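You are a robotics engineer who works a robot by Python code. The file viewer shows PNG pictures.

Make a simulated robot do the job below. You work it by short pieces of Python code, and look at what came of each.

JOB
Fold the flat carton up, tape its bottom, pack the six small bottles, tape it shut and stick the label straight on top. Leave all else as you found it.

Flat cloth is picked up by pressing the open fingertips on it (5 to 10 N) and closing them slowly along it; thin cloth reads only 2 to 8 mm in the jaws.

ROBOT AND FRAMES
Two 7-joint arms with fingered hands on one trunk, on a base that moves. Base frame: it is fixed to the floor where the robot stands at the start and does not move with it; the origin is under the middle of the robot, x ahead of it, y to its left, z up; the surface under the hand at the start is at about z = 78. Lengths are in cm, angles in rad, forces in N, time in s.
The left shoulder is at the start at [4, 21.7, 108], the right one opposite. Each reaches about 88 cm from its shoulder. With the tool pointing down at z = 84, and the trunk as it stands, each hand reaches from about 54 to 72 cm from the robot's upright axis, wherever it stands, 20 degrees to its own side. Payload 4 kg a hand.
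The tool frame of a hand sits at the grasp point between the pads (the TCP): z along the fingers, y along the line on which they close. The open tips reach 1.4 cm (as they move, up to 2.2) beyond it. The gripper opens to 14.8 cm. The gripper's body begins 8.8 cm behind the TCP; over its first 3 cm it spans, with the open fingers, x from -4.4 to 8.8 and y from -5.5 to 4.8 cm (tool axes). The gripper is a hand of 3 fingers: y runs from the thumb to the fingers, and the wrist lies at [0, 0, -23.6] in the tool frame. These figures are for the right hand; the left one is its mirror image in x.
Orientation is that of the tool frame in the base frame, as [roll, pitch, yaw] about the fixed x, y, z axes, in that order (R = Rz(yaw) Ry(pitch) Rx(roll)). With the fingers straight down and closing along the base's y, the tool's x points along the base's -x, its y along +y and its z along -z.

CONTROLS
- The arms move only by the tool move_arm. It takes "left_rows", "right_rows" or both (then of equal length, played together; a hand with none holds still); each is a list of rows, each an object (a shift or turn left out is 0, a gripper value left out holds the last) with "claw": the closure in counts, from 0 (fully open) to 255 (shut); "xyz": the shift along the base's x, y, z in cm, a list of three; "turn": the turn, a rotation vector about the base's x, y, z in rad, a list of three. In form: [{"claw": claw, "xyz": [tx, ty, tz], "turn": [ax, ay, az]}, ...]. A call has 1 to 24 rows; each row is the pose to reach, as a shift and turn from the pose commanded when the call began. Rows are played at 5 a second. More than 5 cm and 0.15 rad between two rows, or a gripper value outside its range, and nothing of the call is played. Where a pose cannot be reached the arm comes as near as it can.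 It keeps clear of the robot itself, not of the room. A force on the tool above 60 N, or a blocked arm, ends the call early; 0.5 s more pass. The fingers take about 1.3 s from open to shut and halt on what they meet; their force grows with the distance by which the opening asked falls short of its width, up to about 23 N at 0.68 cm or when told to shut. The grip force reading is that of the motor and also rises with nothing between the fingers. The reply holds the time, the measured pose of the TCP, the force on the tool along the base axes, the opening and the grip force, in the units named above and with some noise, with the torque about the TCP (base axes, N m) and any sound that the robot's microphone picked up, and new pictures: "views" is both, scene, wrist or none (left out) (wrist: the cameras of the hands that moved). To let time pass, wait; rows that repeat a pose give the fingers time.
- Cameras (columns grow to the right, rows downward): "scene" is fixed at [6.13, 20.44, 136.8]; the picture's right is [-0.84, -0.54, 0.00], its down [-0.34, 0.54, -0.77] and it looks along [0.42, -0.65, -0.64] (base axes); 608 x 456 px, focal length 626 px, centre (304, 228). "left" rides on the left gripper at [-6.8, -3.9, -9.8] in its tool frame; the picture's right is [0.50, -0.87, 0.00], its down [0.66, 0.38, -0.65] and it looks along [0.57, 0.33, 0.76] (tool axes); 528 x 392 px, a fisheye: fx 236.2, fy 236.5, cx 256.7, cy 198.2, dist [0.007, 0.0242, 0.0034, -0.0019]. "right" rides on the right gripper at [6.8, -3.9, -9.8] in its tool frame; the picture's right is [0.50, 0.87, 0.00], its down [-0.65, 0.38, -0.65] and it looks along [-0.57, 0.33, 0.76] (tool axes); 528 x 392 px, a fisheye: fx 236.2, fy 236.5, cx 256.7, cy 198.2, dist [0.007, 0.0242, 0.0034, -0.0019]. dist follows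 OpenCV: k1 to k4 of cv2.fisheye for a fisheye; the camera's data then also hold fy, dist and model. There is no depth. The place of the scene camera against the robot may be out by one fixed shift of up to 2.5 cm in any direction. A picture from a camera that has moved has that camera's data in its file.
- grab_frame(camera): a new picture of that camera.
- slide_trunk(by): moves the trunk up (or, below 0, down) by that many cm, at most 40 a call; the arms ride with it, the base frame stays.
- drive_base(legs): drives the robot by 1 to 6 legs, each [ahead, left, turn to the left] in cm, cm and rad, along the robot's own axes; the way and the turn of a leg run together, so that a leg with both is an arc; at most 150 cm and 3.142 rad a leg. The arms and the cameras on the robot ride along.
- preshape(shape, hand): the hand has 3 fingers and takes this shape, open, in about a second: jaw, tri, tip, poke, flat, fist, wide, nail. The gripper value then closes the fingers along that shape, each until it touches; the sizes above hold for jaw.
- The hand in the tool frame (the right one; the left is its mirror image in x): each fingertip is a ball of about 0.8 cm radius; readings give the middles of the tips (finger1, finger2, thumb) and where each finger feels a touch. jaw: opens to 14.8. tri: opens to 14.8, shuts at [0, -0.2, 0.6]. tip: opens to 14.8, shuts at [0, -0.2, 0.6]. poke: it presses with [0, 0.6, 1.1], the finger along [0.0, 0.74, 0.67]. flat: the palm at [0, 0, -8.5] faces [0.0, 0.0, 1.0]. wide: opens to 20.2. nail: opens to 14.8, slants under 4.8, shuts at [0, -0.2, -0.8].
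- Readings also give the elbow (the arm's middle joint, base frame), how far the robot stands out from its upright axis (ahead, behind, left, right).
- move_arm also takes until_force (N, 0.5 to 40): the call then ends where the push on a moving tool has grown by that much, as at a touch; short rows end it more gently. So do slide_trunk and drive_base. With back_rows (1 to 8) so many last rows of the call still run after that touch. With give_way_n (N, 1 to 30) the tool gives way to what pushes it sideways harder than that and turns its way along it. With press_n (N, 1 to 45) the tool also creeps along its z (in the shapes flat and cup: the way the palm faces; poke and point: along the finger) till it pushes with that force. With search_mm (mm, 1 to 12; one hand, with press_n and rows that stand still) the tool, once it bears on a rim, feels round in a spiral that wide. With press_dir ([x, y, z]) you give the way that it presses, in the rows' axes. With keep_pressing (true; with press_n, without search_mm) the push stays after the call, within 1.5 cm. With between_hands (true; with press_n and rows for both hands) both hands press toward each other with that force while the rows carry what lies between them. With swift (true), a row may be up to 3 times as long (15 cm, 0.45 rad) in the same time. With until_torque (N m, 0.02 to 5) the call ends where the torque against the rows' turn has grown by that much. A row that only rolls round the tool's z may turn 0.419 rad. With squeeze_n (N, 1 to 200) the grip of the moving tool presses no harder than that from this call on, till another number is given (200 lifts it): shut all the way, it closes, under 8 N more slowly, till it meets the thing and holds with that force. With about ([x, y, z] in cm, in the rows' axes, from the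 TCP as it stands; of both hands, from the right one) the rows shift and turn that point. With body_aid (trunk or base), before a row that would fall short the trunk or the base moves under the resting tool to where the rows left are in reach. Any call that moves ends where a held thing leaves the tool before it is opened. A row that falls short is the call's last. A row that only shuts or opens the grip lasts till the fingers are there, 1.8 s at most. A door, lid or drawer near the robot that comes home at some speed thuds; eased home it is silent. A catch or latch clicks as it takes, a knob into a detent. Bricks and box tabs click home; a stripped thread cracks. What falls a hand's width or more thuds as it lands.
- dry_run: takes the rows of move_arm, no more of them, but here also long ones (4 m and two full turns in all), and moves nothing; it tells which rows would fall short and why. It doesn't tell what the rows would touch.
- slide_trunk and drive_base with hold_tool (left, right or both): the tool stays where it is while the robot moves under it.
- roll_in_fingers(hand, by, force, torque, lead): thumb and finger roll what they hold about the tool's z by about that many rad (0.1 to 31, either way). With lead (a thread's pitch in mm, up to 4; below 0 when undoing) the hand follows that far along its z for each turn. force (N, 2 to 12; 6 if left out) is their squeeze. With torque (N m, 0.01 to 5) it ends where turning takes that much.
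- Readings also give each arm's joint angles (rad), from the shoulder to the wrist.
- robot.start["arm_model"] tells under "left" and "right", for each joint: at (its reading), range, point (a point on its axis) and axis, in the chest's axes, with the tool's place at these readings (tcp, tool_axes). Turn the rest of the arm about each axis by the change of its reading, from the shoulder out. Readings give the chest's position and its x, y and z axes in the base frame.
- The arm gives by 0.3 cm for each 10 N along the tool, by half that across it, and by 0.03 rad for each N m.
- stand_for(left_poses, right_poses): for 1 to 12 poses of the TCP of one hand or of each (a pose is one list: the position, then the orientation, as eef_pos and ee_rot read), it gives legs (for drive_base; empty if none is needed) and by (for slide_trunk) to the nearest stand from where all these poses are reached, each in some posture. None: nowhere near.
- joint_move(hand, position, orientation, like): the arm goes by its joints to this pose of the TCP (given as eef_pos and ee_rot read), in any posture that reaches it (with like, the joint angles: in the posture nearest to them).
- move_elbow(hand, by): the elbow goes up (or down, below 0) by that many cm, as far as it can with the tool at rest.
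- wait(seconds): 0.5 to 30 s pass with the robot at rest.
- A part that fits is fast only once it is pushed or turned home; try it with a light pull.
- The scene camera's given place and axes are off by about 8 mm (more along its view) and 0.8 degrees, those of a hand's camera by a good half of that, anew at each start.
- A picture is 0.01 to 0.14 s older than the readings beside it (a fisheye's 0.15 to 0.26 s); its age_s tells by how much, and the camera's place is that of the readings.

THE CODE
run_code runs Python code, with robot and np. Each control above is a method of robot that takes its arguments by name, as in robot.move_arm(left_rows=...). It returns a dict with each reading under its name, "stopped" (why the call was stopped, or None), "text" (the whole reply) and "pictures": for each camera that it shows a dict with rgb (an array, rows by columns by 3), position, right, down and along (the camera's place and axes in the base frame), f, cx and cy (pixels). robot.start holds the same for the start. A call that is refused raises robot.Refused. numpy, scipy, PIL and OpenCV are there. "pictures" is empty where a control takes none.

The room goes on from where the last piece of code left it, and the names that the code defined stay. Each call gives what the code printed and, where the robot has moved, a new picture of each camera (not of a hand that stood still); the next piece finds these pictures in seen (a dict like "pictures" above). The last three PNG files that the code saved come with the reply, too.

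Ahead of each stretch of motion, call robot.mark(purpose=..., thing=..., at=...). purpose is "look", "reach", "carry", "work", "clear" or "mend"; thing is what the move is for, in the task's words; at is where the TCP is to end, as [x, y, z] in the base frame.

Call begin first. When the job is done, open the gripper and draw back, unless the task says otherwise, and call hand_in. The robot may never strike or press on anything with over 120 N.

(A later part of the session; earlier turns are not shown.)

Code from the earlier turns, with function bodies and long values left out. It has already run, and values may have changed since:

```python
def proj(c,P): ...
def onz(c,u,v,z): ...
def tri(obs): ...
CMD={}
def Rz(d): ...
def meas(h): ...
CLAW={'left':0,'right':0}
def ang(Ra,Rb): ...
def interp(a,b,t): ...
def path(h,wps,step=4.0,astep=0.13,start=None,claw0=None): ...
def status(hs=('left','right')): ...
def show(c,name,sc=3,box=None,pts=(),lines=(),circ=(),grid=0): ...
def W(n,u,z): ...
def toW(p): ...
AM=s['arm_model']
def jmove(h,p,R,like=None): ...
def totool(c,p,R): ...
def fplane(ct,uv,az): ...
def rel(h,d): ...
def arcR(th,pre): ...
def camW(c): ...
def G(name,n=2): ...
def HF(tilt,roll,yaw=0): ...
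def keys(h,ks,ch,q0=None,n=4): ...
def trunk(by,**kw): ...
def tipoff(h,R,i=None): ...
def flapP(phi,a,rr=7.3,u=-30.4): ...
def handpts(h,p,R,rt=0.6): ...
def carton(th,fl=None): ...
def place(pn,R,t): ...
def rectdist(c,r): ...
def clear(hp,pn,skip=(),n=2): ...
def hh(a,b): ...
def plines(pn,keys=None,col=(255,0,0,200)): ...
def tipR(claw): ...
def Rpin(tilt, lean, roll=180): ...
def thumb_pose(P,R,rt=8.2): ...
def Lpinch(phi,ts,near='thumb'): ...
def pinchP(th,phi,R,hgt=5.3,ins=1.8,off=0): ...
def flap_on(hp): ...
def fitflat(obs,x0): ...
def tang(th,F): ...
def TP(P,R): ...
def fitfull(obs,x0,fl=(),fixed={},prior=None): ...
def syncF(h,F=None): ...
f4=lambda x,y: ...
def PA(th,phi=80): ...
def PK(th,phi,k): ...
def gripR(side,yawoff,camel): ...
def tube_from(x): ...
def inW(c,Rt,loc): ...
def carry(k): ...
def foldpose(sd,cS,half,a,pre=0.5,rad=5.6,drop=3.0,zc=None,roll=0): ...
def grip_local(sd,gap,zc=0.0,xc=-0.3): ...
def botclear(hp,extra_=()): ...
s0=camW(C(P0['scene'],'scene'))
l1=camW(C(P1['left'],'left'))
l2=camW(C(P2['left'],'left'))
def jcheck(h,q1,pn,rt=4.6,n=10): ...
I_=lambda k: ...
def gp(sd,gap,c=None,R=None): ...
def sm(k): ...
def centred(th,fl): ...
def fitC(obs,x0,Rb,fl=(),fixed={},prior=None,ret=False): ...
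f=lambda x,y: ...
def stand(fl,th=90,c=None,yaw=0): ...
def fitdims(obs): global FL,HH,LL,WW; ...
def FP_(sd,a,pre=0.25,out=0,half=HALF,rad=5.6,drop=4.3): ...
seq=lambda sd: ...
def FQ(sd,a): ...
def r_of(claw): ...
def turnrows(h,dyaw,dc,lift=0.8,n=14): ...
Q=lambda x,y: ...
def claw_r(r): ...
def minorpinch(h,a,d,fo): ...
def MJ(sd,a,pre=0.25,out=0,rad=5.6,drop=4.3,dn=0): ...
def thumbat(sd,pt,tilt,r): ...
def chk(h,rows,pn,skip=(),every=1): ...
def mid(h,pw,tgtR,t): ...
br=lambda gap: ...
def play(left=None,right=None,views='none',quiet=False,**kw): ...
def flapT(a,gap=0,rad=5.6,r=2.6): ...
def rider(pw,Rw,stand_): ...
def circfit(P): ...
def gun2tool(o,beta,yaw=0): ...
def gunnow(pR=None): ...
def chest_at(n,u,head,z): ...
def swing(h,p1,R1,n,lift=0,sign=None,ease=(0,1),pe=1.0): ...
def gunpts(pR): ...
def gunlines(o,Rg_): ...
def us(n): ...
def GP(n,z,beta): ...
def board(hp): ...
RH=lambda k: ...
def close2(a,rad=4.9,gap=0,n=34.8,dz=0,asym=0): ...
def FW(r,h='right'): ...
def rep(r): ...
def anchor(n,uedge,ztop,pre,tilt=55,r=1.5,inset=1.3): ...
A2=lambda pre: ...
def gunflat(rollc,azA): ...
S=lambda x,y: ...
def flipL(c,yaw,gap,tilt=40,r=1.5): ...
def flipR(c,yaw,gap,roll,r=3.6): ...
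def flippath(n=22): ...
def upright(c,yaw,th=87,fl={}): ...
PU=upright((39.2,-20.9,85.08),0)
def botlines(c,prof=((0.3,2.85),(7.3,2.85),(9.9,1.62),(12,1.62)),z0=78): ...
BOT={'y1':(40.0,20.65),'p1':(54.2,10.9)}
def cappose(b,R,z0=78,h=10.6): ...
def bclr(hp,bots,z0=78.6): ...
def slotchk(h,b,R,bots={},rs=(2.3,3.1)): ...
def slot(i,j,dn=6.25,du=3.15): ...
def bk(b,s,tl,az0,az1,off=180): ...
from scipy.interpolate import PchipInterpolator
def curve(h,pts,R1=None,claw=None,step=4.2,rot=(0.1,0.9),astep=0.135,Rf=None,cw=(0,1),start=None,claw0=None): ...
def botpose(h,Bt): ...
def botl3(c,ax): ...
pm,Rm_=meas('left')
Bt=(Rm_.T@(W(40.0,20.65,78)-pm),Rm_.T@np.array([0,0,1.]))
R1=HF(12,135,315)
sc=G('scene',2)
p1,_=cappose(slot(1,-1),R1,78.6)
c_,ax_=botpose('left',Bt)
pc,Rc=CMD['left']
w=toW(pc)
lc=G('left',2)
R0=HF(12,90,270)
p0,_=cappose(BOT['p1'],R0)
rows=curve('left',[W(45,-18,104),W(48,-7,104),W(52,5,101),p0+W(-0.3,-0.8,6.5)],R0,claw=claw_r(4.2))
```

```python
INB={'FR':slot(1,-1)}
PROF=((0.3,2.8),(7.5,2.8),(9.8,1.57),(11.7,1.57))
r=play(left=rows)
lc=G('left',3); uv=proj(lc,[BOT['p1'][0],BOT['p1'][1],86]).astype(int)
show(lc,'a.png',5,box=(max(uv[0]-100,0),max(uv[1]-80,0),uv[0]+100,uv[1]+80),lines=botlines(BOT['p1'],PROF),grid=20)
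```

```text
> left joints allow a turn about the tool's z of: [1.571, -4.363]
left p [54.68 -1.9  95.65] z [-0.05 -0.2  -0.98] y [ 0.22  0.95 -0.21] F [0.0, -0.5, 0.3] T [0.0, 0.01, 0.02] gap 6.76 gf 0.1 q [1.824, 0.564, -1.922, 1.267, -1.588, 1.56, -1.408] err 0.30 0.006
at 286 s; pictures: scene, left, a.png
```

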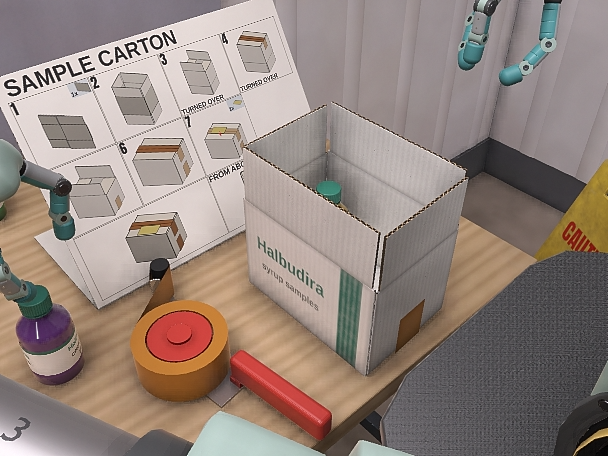

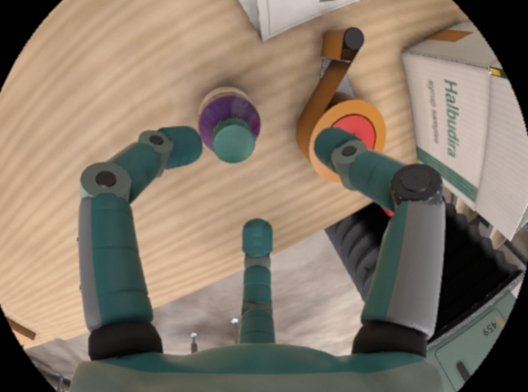

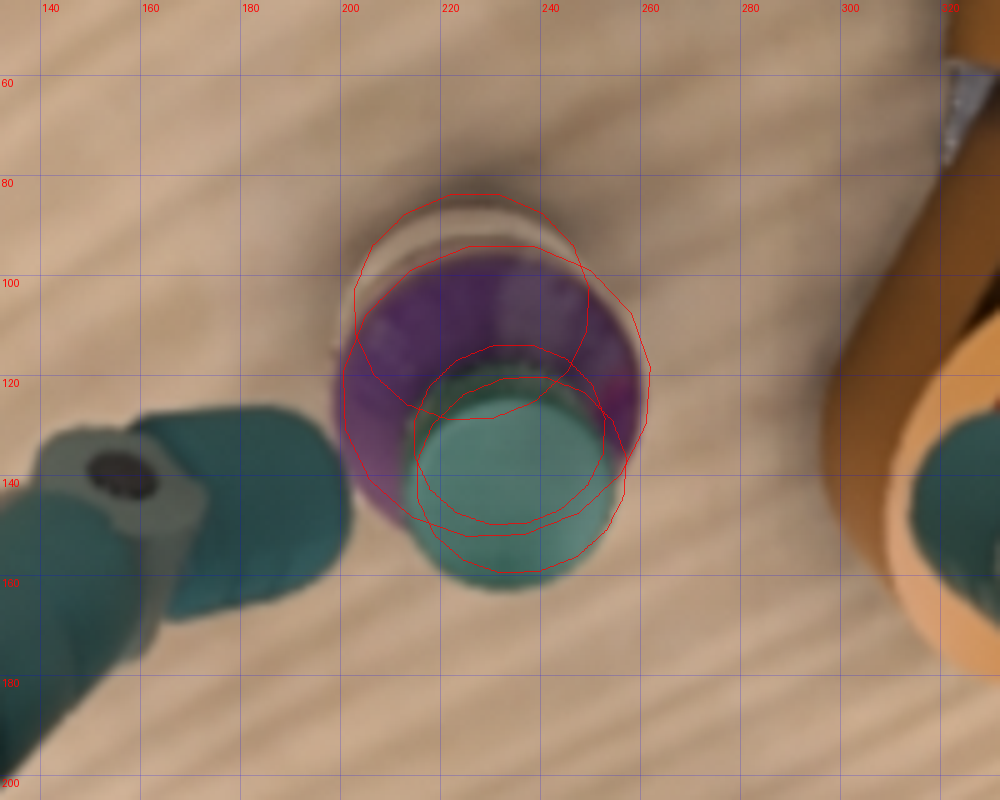

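```python
b=onz(lc,233.6,143.6,89.7)[:2]; print(b); BOT['p1']=tuple(b)
sc=G('scene',3); show(sc,'b.png',3,box=(220,80,500,400),lines=plines(PU)+botlines(INB['FR'],PROF,78.6),grid=20)
p0,_=cappose(b,R0)
r=play(left=path('left',[(p0+W(0,0,2.5),R0,claw_r(3.7)),(p0,R0,claw_r(3.3),2),(p0,R0,255,1)],step=3.0),squeeze_n=14)
pm,Rm_=meas('left'); Bt=(Rm_.T@(W(b[0],b[1],78)-pm),Rm_.T@np.array([0,0,1.]))
lc=G('left',2)
show(lc,'a.png',2,lines=botlines(b,PROF))
```

```text
[54.12 11.2 ]
   > left_touch: [[-1.41, 0.69, 0.57], [1.2, 0.63, 0.63], [0.01, -1.77, 0.39]]
   > left joints allow a turn about the tool's z of: [1.571, -4.363]
left p [55.22 -1.07 89.09] z [-0.05 -0.2  -0.98] y [ 0.22  0.95 -0.21] F [0.5, -0.4, -0.7] T [0.05, -0.04, -0.02] gap 2.96 gf 9.9 q [1.702, 0.571, -1.92, 1.244, -1.611, 1.45, -1.4] err 0.13 0.006
at 289 s; pictures: scene, left, b.png, a.png
```

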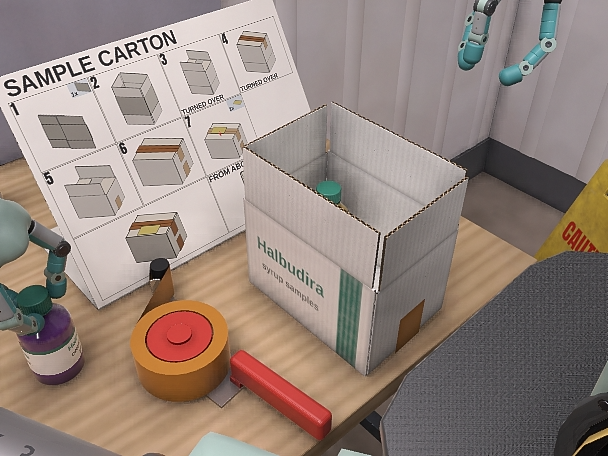

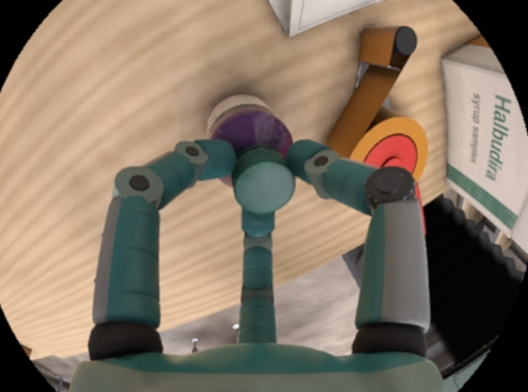

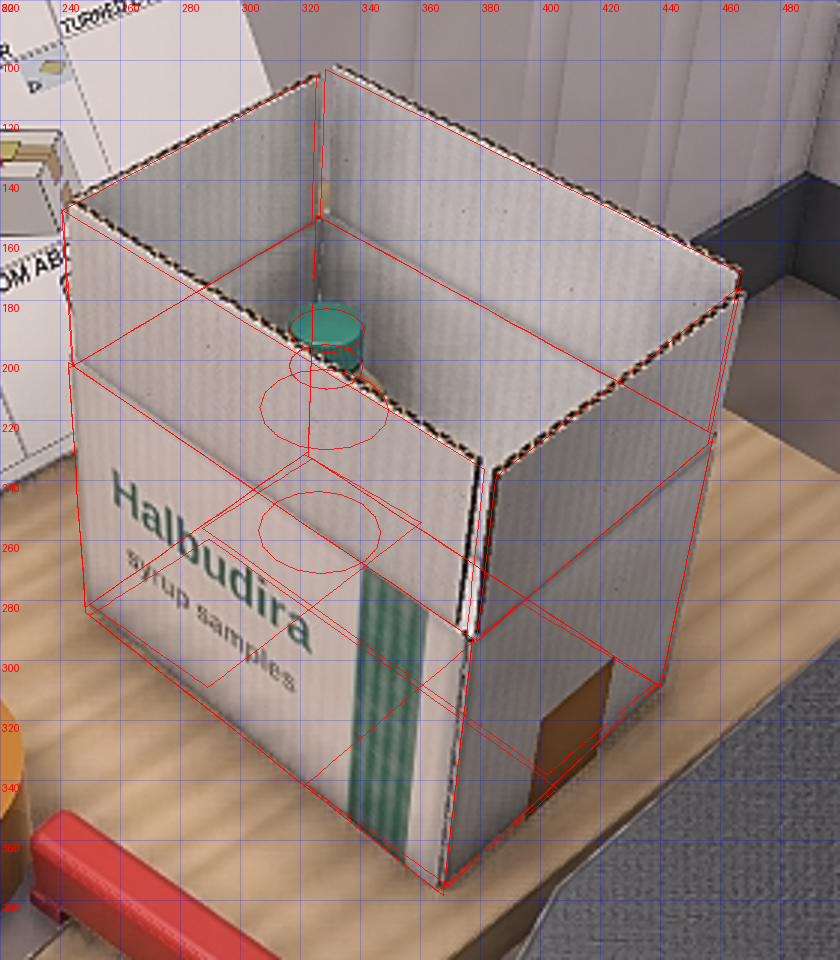

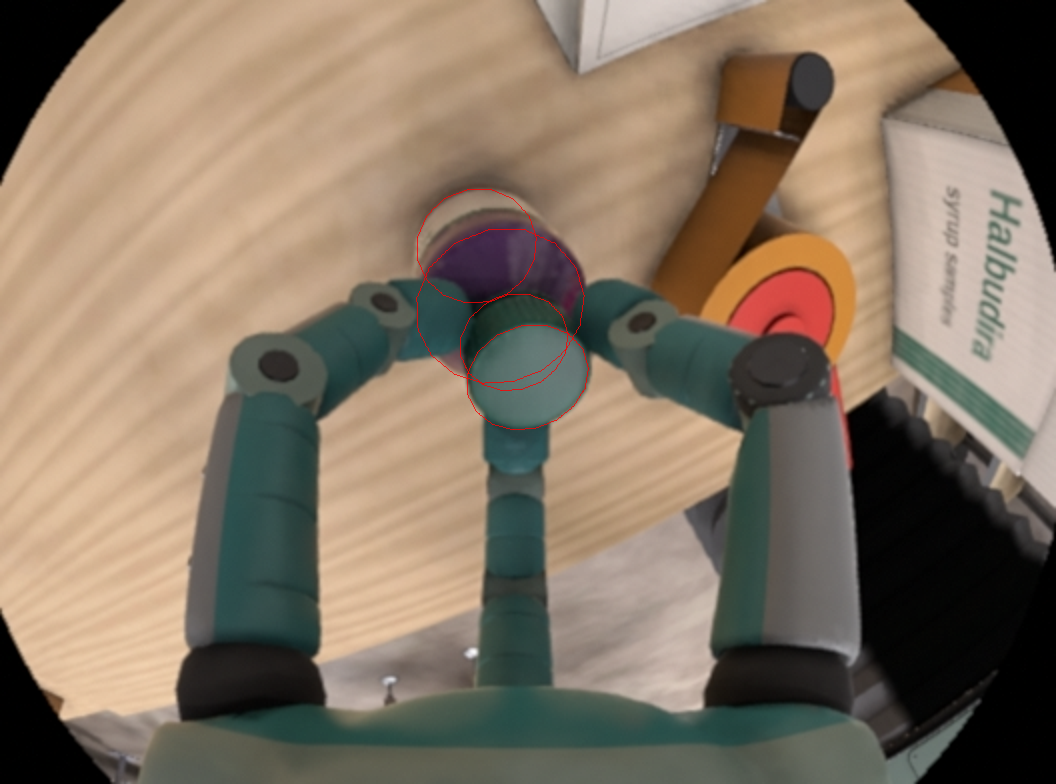

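```python
PU=upright((39.3,-21.1,85.08),-1.0)
CC=np.array([39.1,-21.2]); YAW=-1.0
def slot(i,j,dn=6.25,du=3.15): 
    u=j*du; return CC+Rz(YAW)[:2,:2]@np.array([i*dn-u*0.052,u])
R1=HF(12,45,225); s_=slot(-1,-1,6.2,3.05); p1,_=cappose(s_,R1,78.6); w=toW(p1); print(w,slotchk('left',s_,R1))
robot.mark(purpose='carry',thing='second small bottle (purple) into the carton',at=p1.tolist())
rows=curve('left',[p0+W(-0.3,-0.2,5),W(50.5,4,105.5),W(43,-8,113),W(37.5,-17,113),W(w[0]+0.5,w[1]+0.6,111.2)],R1)
for p,R,c in rows: print(toW(p).round(1),end=' ')
r=play(left=rows,squeeze_n=14)
lc=G('left',2); sc=G('scene',2); c_,ax_=botpose('left',Bt); print(c_,ax_)
show(lc,'a.png',2,lines=botl3(c_,ax_)+plines(PU))
```

```text
[ 33.09 -24.06  89.79] [(0.1, 'th0', 'tR'), (-0.1, 'th0', 'tR'), None]
[53.9 11.2 93.3] [53.3 10.3 97.3] [ 52.4   8.2 100.7] [ 51.3   5.7 103.8] [ 49.9   2.9 106.5] [ 48.2   0.1 109.1] [ 46.3  -2.8 111.3] [ 44.2  -6.  112.7] [ 42.1  -9.5 113. ] [ 39.9 -13.1 113. ] [ 37.7 -16.6 113. ] [ 35.6 -20.1 112.5] [ 33.6 -23.5 111.2]    > left_touch: [[-1.23, 0.86, 0.59], [1.19, 0.59, 0.67], [0.03, -1.74, 0.4]]
   > left joints allow a turn about the tool's z of: [1.396, -4.887]
left p [ 27.51 -30.25 111.17] z [-0.18 -0.11 -0.98] y [ 0.83  0.52 -0.21] F [0.8, 0.8, -3.4] T [0.0, 0.02, 0.01] gap 2.98 gf 14.0 q [2.094, -0.065, -1.653, 1.361, -1.407, 1.742, -1.492] err 0.17 0.003
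[ 33.6  -23.5  100.08] [-0.01  0.    1.  ]
at 292 s; pictures: scene, left, a.png
```

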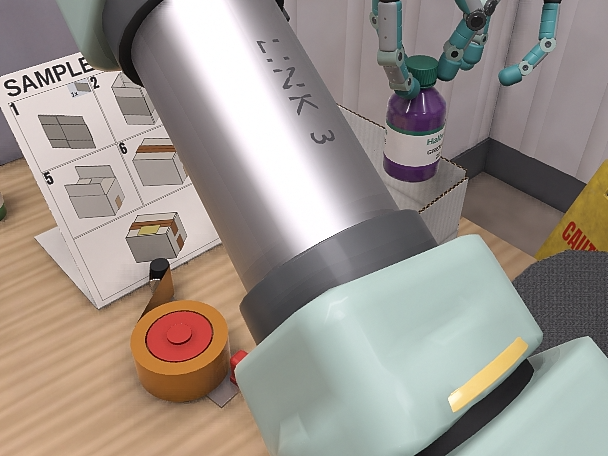

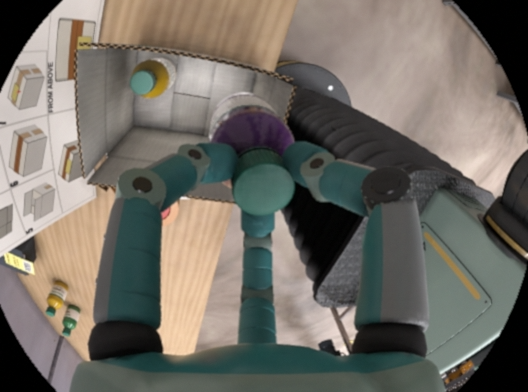

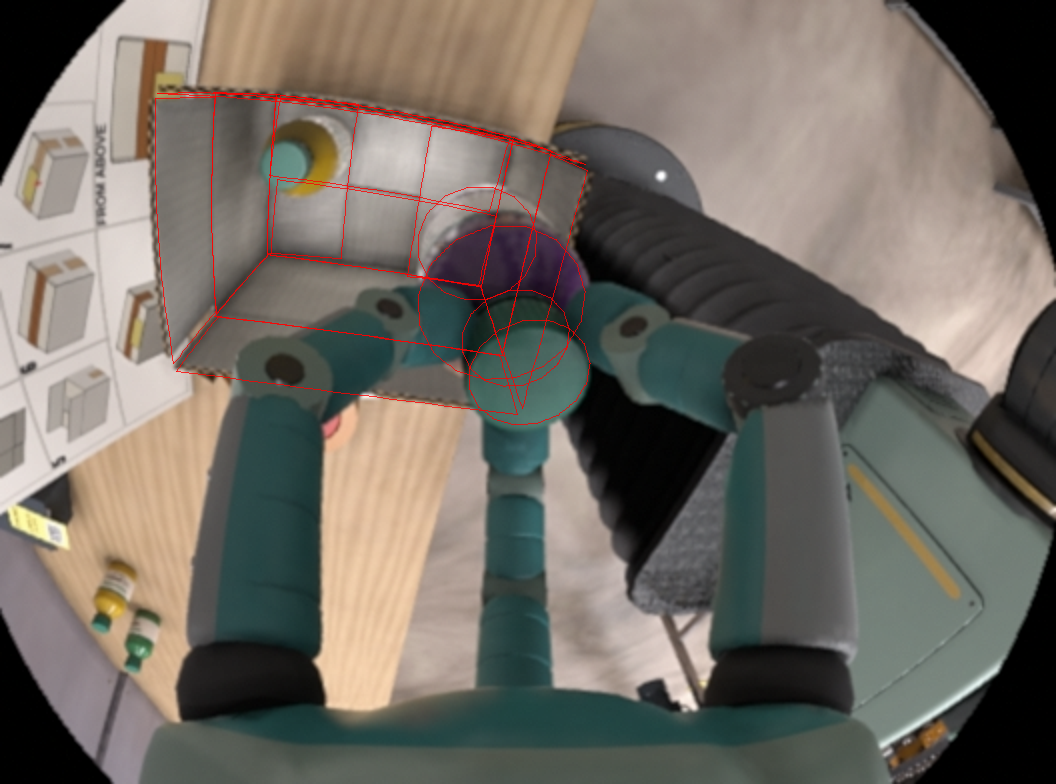

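```python
r=play(left=path('left',[(W(w[0]+0.35,w[1]+0.35,97),R1),(W(w[0],w[1],90.9),R1)],step=3.6),quiet=True); status(['left'])
r=play(left=path('left',[(W(w[0],w[1],88.9),R1)],step=0.5),until_force=2.5)
c_,ax_=botpose('left',Bt); print(c_,ax_); INB['NR']=c_[:2]
```

```text
left p [ 26.79 -30.8   90.68] z [-0.18 -0.11 -0.98] y [ 0.83  0.52 -0.21] F [1.2, -0.4, -2.1] T [0.02, 0.01, 0.02] gap 2.98 gf 13.8 q [1.751, -0.084, -1.824, 1.552, -1.614, 1.37, -1.203] err 0.24 0.002
   > left_touch: [[-1.22, 0.83, 0.61], [1.3, 0.55, 0.45], [0.03, -1.87, 0.43]]
   > left joints allow a turn about the tool's z of: [1.745, -4.189]
   > stopped in row 4 (left hand): the force on the tool changed by as much as was asked; the commanded pose now lies on the row's line, as far along as the tool got
STOPPED stopped in row 4 (left hand): the force on the tool changed by as much as was asked; the commanded pose now lies on the row's line, as far along as the tool got 
left p [ 26.76 -30.75  89.89] z [-0.18 -0.11 -0.98] y [ 0.83  0.52 -0.21] F [0.6, -0.7, -1.1] T [-0.01, 0.01, 0.0] gap 3.13 gf 14.2 q [1.735, -0.087, -1.836, 1.545, -1.625, 1.358, -1.199] err 0.00 0.000
[ 32.97 -24.14  78.8 ] [-0.  0.  1.]
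at 295 s; pictures: scene, left
```

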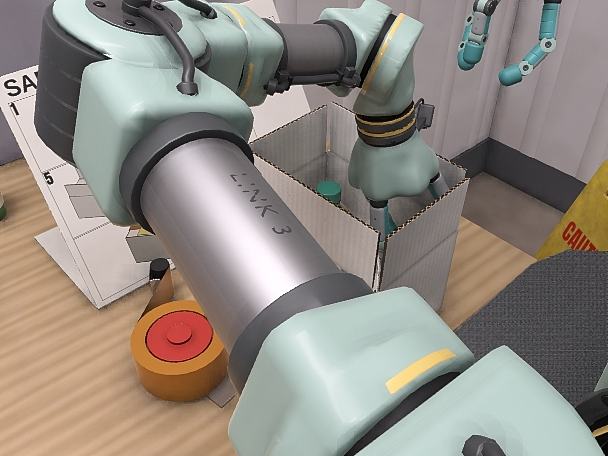

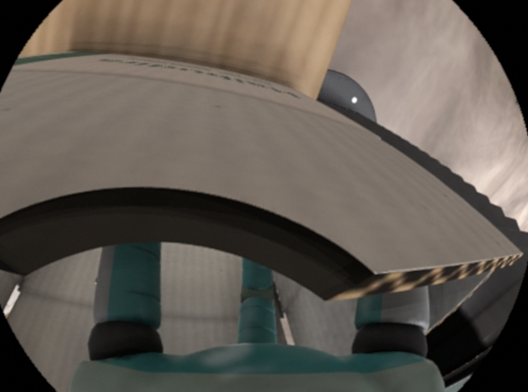

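```python
pc,Rc=CMD['left']; w=toW(pc)
robot.mark(purpose='clear',thing='second small bottle',at=W(w[0]+1,w[1]+1,103).tolist())
r=play(left=[(pc,Rc,claw_r(3.0))]+path('left',[(pc+W(0.15,0.15,3),Rc,claw_r(3.0)),(pc+W(1,1.5,13),Rc,claw_r(3.0))],step=3.4,claw0=claw_r(3.0)))
lc=G('left',2); l3=lc
show(lc,'b.png',2,lines=sum([botlines(b,PROF,78.6) for b in INB.values()],[])+plines(PU))
```

```text
> left joints allow a turn about the tool's z of: [1.571, -4.712]
left p [ 28.16 -29.78 102.93] z [-0.18 -0.11 -0.98] y [ 0.83  0.52 -0.21] F [0.4, -0.1, 0.0] T [-0.01, 0.01, -0.03] gap 4.39 gf 0.1 q [1.955, -0.037, -1.712, 1.489, -1.478, 1.574, -1.37] err 0.28 0.002
at 298 s; pictures: scene, left, b.png
```

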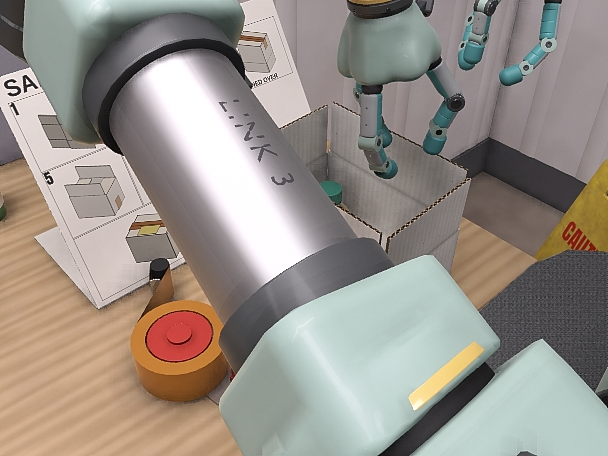

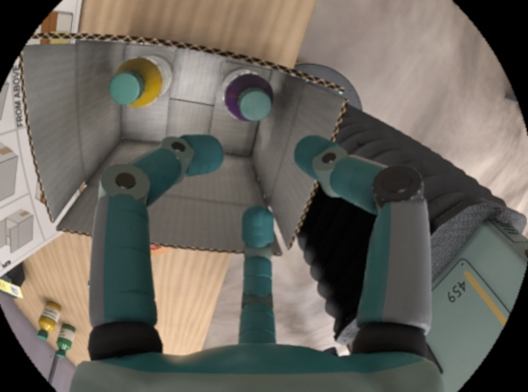

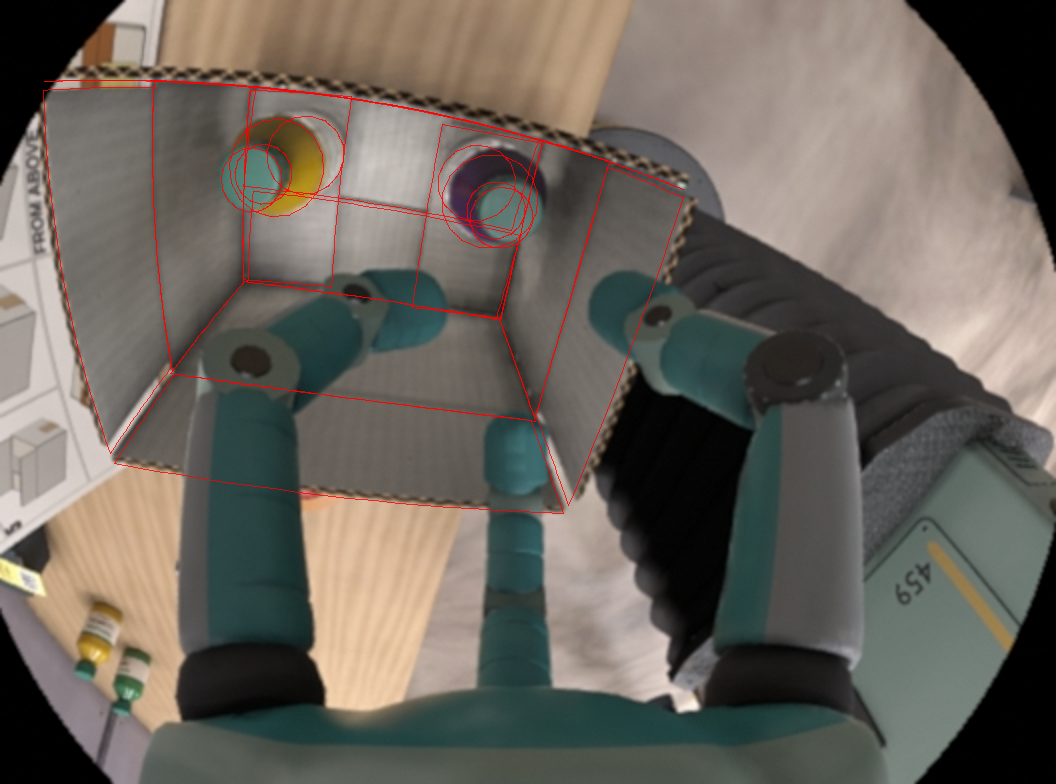

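```python
BOT={'y2':(81.2,44),'g1':(81,59.3),'g2':(87.3,5.9),'p2':(91.3,-8.8)}
L=sum([botlines(b,PROF) for b in BOT.values()],[])
for nm,f in (('l1','a.png'),('l2','b.png'),('g1r','c.png')):
    c=globals()[nm]; print(nm,c['position'].round(1),np.round(c['along'],2)); show(c,f,2,lines=L)
```

```text
l1 [ 48.6  23.9 129.7] [ 0.43  0.44 -0.79]
l2 [ 43.8   4.1 129.8] [ 0.52  0.33 -0.79]
g1r [ 60.6  35.6 120. ] [-0.39  0.52 -0.76]
at 298 s; pictures: a.png, b.png, c.png
```

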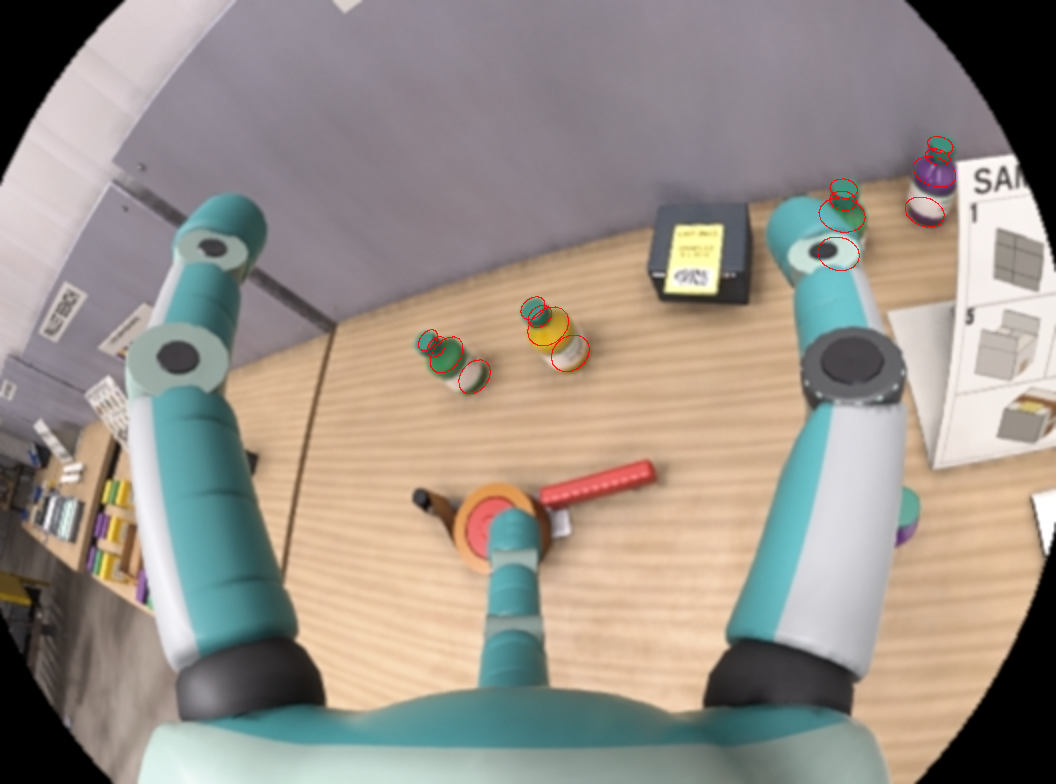

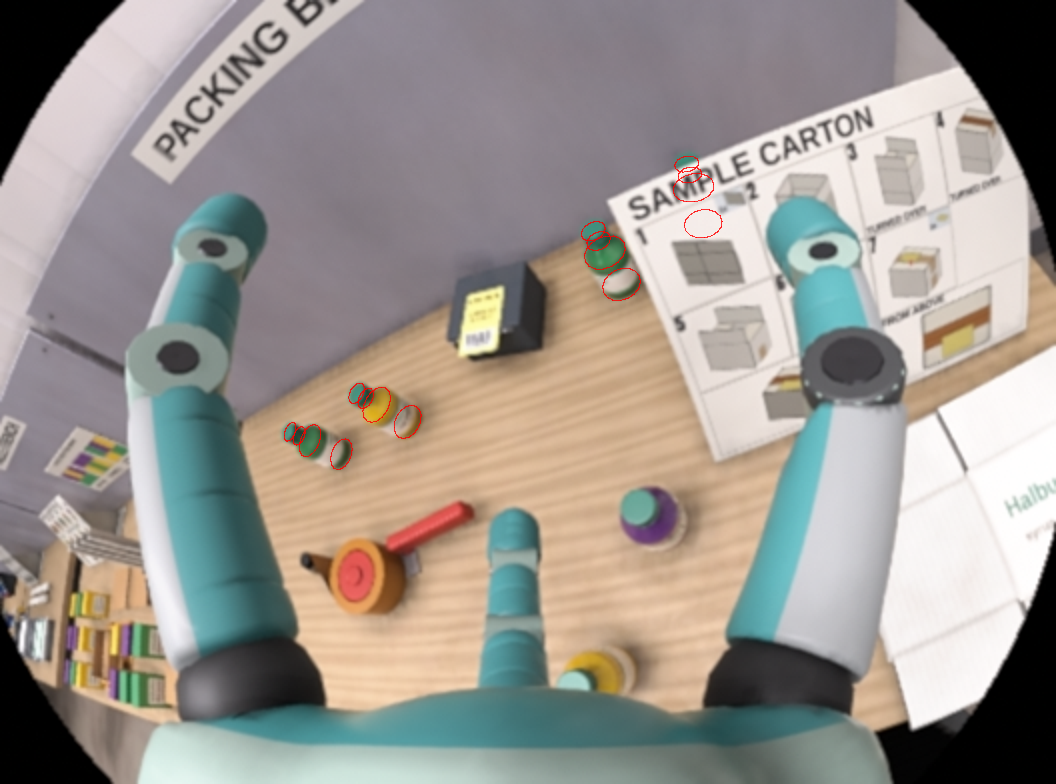

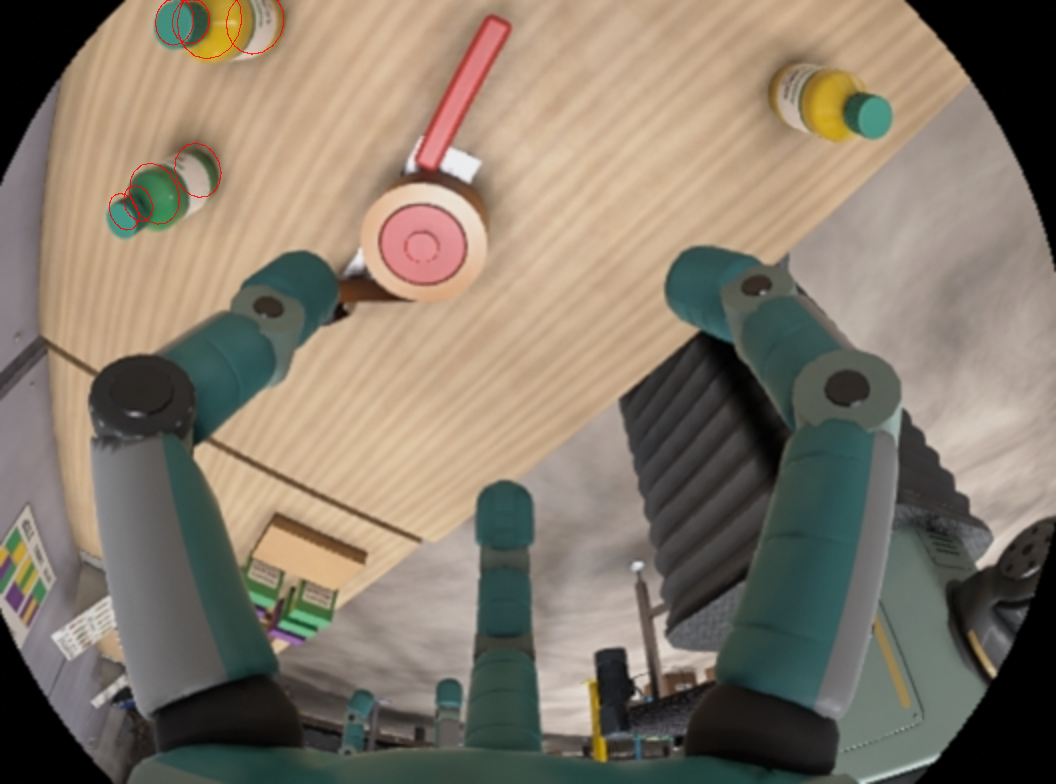

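```python
print('board top-left',tri([(l2,607/2,198/2),(l1,957/2,162/2)]))
print('board foot-left',tri([(l2,717/2,461/2),(l1,934/2,469/2)]), onz(l1,934/2,469/2,78))
print('foot plate rear',onz(l1,888/2,312/2,78))
for c,pts in ((l1,[(335,323),(480,272),(640,230),(890,182)]),(l2,[(243,425),(400,332),(580,238)])):
    print([onz(c,u/2,v/2,78).round(1).tolist() for u,v in pts])
print(np.array(AM['left']['point']) if 'point' in AM['left'] else AM['left'].keys())
BOARD=np.array([[58.2,3,78],[58.2,-38.5,78],[74,-38.5,112],[74,3,112]],float)
BL=[(BOARD[i],BOARD[(i+1)%4]) for i in range(4)]
show(l2,'a.png',2,lines=BL); show(l1,'b.png',2,lines=BL); show(sc,'c.png',2,lines=BL)
```

```text
board top-left (array([ 73.51,   3.09, 104.75]), [1.2, 1.4])
board foot-left (array([58.51,  3.39, 79.06]), [0.9, 1.0]) [58.52  3.04 78.  ]
foot plate rear [77.65  2.61 78.  ]
[[102.9, 97.3, 78.0], [101.7, 60.1, 78.0], [100.0, 31.9, 78.0], [98.1, -6.6, 78.0]]
[[101.5, 95.5, 78.0], [100.3, 44.7, 78.0], [99.9, 8.8, 78.0]]
[[ 3.6  14.88  0.06]
 [ 3.6  21.89  0.05]
 [14.15 21.92  3.  ]
 [38.86 18.98  9.58]
 [42.32 10.26  9.52]
 [43.53 -8.49  7.64]
 [43.57 -8.51  2.14]]
at 298 s; pictures: a.png, b.png, c.png
```

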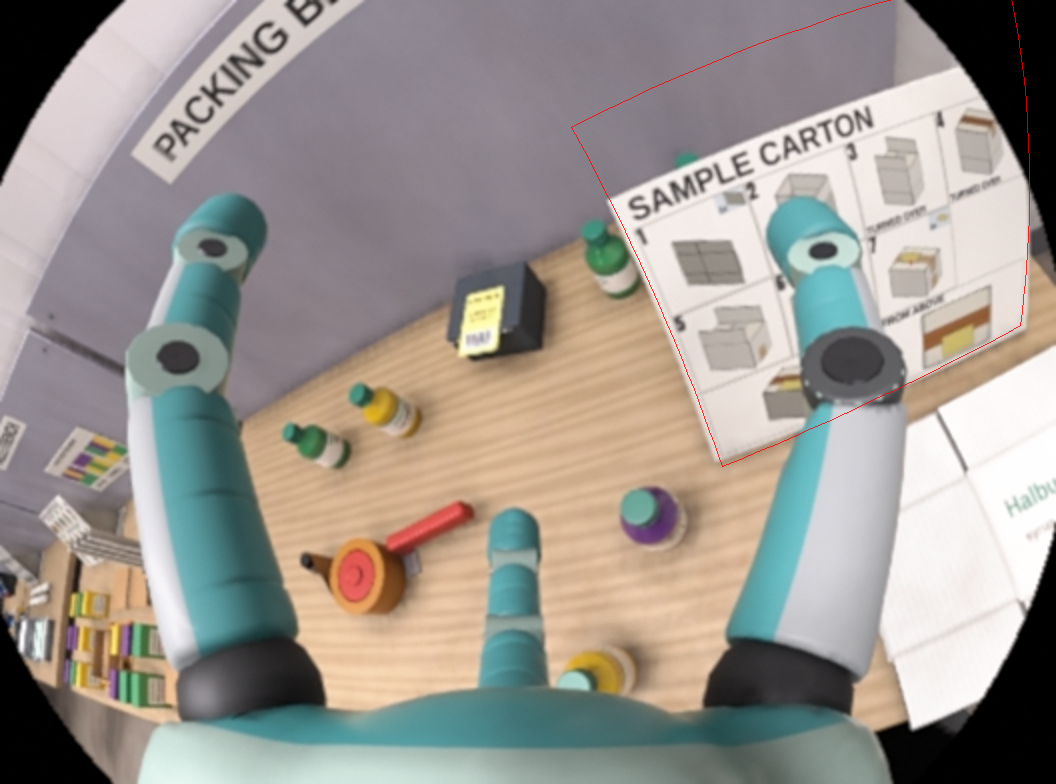

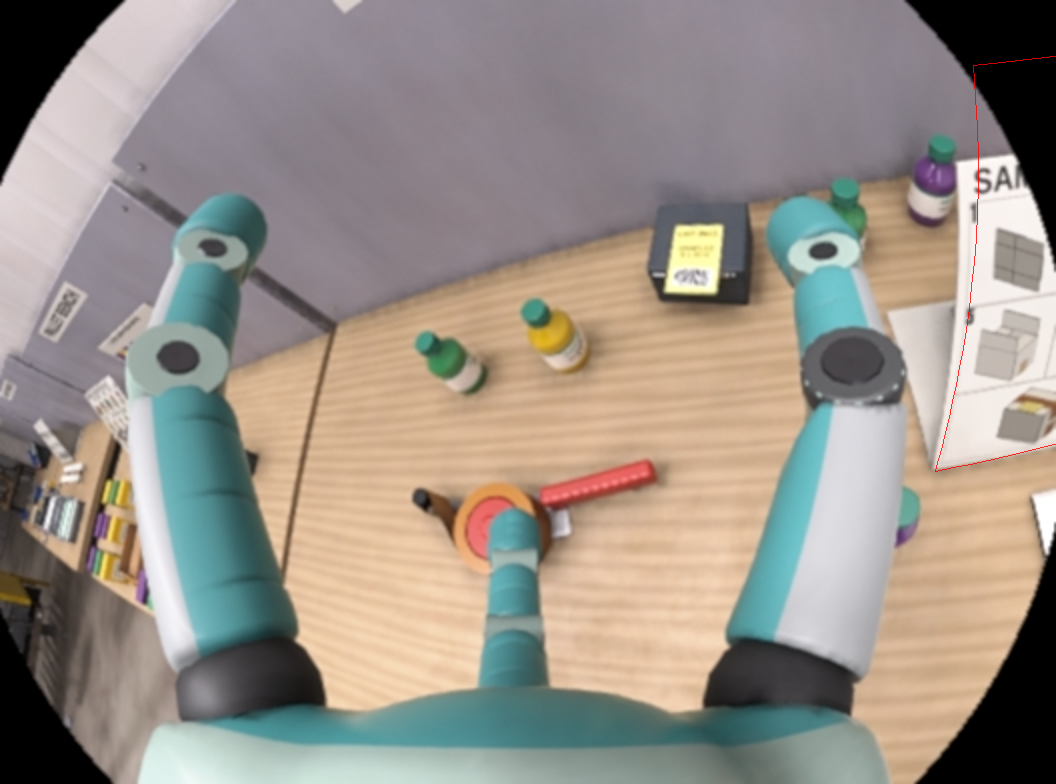

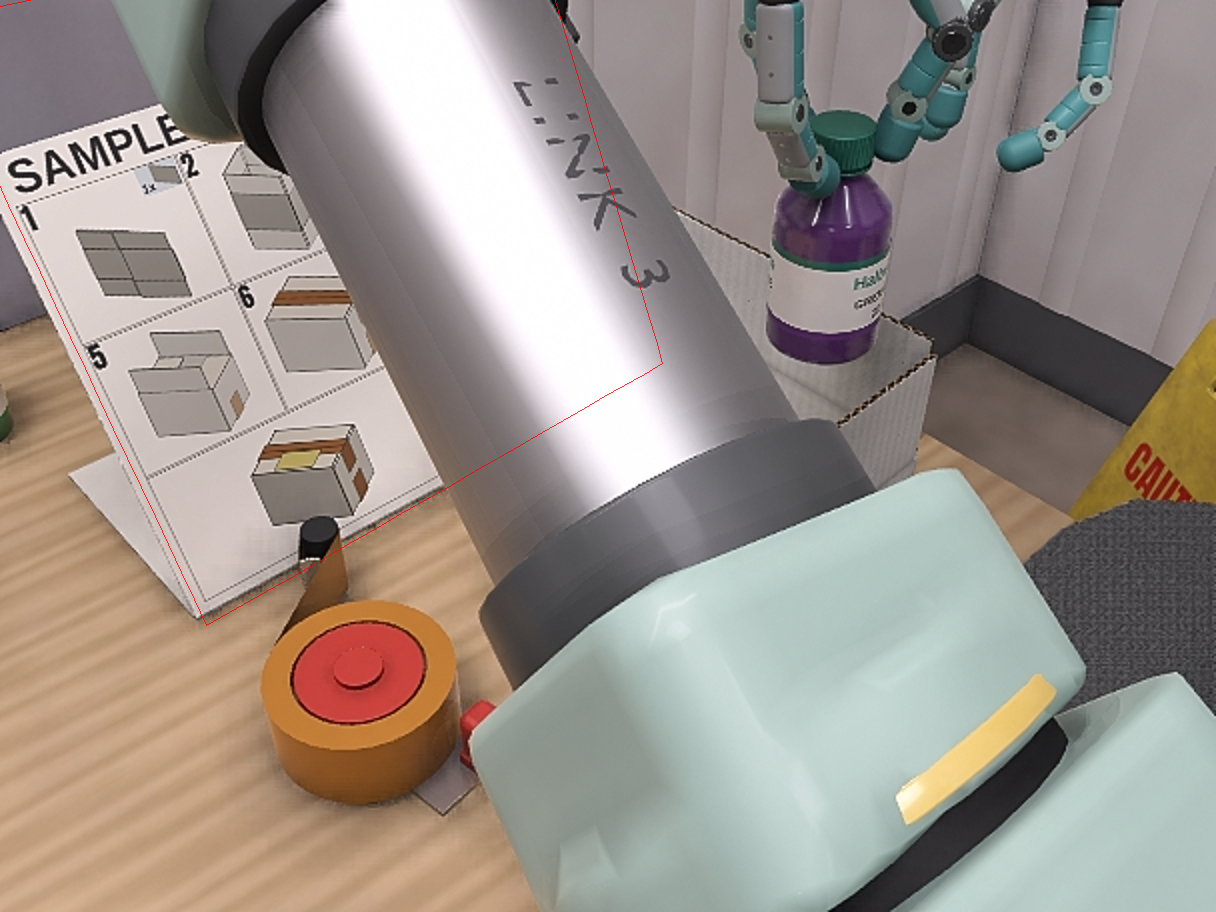

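```python
BOARD=np.array([[58.8,3.2,78.3],[58.8,-38.5,78.3],[73.6,-38.5,104.8],[73.6,3.2,104.8]],float)
BL=[(BOARD[i],BOARD[(i+1)%4]) for i in range(4)]
show(s0,'a.png',2,lines=BL); show(l2,'b.png',2,lines=BL)
def armsph(pts):
    P=toW(pts); o=[]
    for t in np.linspace(0.2,1,6): o.append((P[1]+(P[3]-P[1])*t,6.0,'upper'))
    o.append((P[3],7.5,'elbow'))
    for t in np.linspace(0,1,8): o.append((P[3]+(P[5]-P[3])*t,5.0,'fore'))
    o.append((P[5],6.5,'wrist')); return o
def envclr(sph):
    a=min((round(float(rectdist(c,BOARD)-r),1),nm,'board') for c,r,nm in sph)
    b=min((round(float(99.0-c[0]-r),1),nm,'wall') for c,r,nm in sph)
    return min(a,b)
def outline_n(hd):
    a=np.radians(-hd); f=22 if np.cos(a)>0 else 20
    return (f-8)*abs(np.cos(a))+(17-8)*abs(np.sin(a))+8
for hd in (-30,-45,-60,-75,-90): print(hd,outline_n(hd))
def shoulder(n,u,hd,z): return np.array([n,u,z])+Rz(hd)@np.array([4.2,21.9,0])
def wristW(p,R): return toW(p-23.6*R[:,2])
import itertools
for hd in (-45,-60,-75,-90):
    n=26.3-1.8-outline_n(hd)
    for u in (5,10,15,20,25,30):
        for z in (120,):
            S=shoulder(n,u,hd,z); o=[]
            for k,b in BOT.items():
                az=np.degrees(np.arctan2(b[1]-S[1],b[0]-S[0])); R=HF(14,az+180,az); p,_=cappose(b,R); o.append((k,round(np.linalg.norm(wristW(p,R)-S),1)))
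            for k,(i,j),az in (('FL',(1,1),45),('NL',(-1,1),135),('M',(0,-1),270)):
                R=HF(12,az+180,az); p,_=cappose(slot(i,j),R); o.append((k,round(np.linalg.norm(wristW(p,R)-S),1),round(np.linalg.norm(wristW(p+[0,0,23],R)-S),1)))
            print(hd,round(n,1),u,S.round(0),[tuple(float(y) if not isinstance(y,str) else y for y in x) for x in o])
```

```text
-30 24.624355652982143
-45 24.263455967290593
-60 22.794228634059948
-75 20.316799068036907
-90 17.0
-45 0.2 5 [ 19.  18. 120.] [('y2', 62.5), ('g1', 69.6), ('g2', 64.2), ('p2', 71.8), ('FL', 46.1, 48.0), ('NL', 43.5, 45.4), ('M', 42.9, 44.8)]
-45 0.2 10 [ 19.  23. 120.] [('y2', 60.8), ('g1', 67.0), ('g2', 65.2), ('p2', 73.6), ('FL', 50.4, 52.1), ('NL', 48.0, 49.8), ('M', 47.2, 49.0)]
-45 0.2 15 [ 19.  28. 120.] [('y2', 59.3), ('g1', 64.6), ('g2', 66.6), ('p2', 75.7), ('FL', 54.9, 56.4), ('NL', 52.6, 54.3), ('M', 51.7, 53.4)]
-45 0.2 20 [ 19.  33. 120.] [('y2', 58.2), ('g1', 62.5), ('g2', 68.2), ('p2', 78.1), ('FL', 59.4, 60.8), ('NL', 57.3, 58.8), ('M', 56.3, 57.8)]
-45 0.2 25 [ 19.  38. 120.] [('y2', 57.5), ('g1', 60.7), ('g2', 70.1), ('p2', 80.7), ('FL', 64.0, 65.3), ('NL', 62.1, 63.4), ('M', 60.9, 62.3)]
-45 0.2 30 [ 19.  43. 120.] [('y2', 57.2), ('g1', 59.2), ('g2', 72.3), ('p2', 83.4), ('FL', 68.7, 69.9), ('NL', 66.8, 68.1), ('M', 65.6, 66.9)]
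-60 1.7 5 [ 23.  12. 120.] [('y2', 61.1), ('g1', 69.4), ('g2', 59.5), ('p2', 66.3), ('FL', 39.7, 41.8), ('NL', 37.2, 39.5), ('M', 36.5, 38.8)]
-60 1.7 10 [ 23.  17. 120.] [('y2', 58.9), ('g1', 66.4), ('g2', 60.2), ('p2', 67.9), ('FL', 44.1, 46.0), ('NL', 41.8, 43.8), ('M', 40.9, 43.0)]
-60 1.7 15 [ 23.  22. 120.] [('y2', 57.0), ('g1', 63.6), ('g2', 61.2), ('p2', 69.9), ('FL', 48.5, 50.3), ('NL', 46.5, 48.3), ('M', 45.4, 47.3)]
-60 1.7 20 [ 23.  27. 120.] [('y2', 55.5), ('g1', 61.1), ('g2', 62.6), ('p2', 72.0), ('FL', 53.1, 54.7), ('NL', 51.2, 52.9), ('M', 50.0, 51.8)]
-60 1.7 25 [ 23.  32. 120.] [('y2', 54.3), ('g1', 58.9), ('g2', 64.4), ('p2', 74.5), ('FL', 57.8, 59.2), ('NL', 56.0, 57.5), ('M', 54.7, 56.3)]
-60 1.7 30 [ 23.  37. 120.] [('y2', 53.5), ('g1', 56.9), ('g2', 66.4), ('p2', 77.2), ('FL', 62.5, 63.8), ('NL', 60.8, 62.2), ('M', 59.5, 60.9)]
-75 4.2 5 [ 26.   7. 120.] [('y2', 61.0), ('g1', 70.5), ('g2', 55.6), ('p2', 61.3), ('FL', 33.1, 35.6), ('NL', 30.8, 33.5), ('M', 29.9, 32.7)]
-75 4.2 10 [ 26.  12. 120.] [('y2', 58.3), ('g1', 67.1), ('g2', 55.9), ('p2', 62.7), ('FL', 37.5, 39.7), ('NL', 35.4, 37.8), ('M', 34.4, 36.8)]
-75 4.2 15 [ 26.  17. 120.] [('y2', 56.0), ('g1', 63.9), ('g2', 56.5), ('p2', 64.3), ('FL', 42.0, 44.0), ('NL', 40.1, 42.2), ('M', 38.9, 41.1)]
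-75 4.2 20 [ 26.  22. 120.] [('y2', 53.9), ('g1', 61.0), ('g2', 57.6), ('p2', 66.3), ('FL', 46.6, 48.4), ('NL', 44.9, 46.8), ('M', 43.6, 45.5)]
-75 4.2 25 [ 26.  27. 120.] [('y2', 52.2), ('g1', 58.3), ('g2', 59.0), ('p2', 68.5), ('FL', 51.3, 52.9), ('NL', 49.7, 51.4), ('M', 48.3, 50.1)]
-75 4.2 30 [ 26.  32. 120.] [('y2', 50.9), ('g1', 55.9), ('g2', 60.7), ('p2', 71.0), ('FL', 56.0, 57.5), ('NL', 54.6, 56.1), ('M', 53.1, 54.7)]
-90 7.5 5 [ 29.   1. 120.] [('y2', 62.1), ('g1', 72.6), ('g2', 52.9), ('p2', 57.3), ('FL', 26.8, 29.8), ('NL', 24.6, 27.9), ('M', 23.7, 27.1)]
-90 7.5 10 [ 29.   6. 120.] [('y2', 59.0), ('g1', 68.9), ('g2', 52.6), ('p2', 58.3), ('FL', 31.1, 33.8), ('NL', 29.2, 32.0), ('M', 28.1, 31.0)]
-90 7.5 15 [ 29.  11. 120.] [('y2', 56.2), ('g1', 65.4), ('g2', 52.8), ('p2', 59.6), ('FL', 35.6, 38.0), ('NL', 33.9, 36.4), ('M', 32.6, 35.2)]
-90 7.5 20 [ 29.  16. 120.] [('y2', 53.7), ('g1', 62.1), ('g2', 53.5), ('p2', 61.3), ('FL', 40.2, 42.3), ('NL', 38.7, 40.9), ('M', 37.3, 39.5)]
-90 7.5 25 [ 29.  21. 120.] [('y2', 51.5), ('g1', 59.1), ('g2', 54.5), ('p2', 63.3), ('FL', 44.9, 46.8), ('NL', 43.5, 45.5), ('M', 42.0, 44.0)]
-90 7.5 30 [ 29.  26. 120.] [('y2', 49.7), ('g1', 56.2), ('g2', 55.9), ('p2', 65.5), ('FL', 49.7, 51.4), ('NL', 48.4, 50.2), ('M', 46.8, 48.6)]
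at 298 s; pictures: a.png, b.png
```

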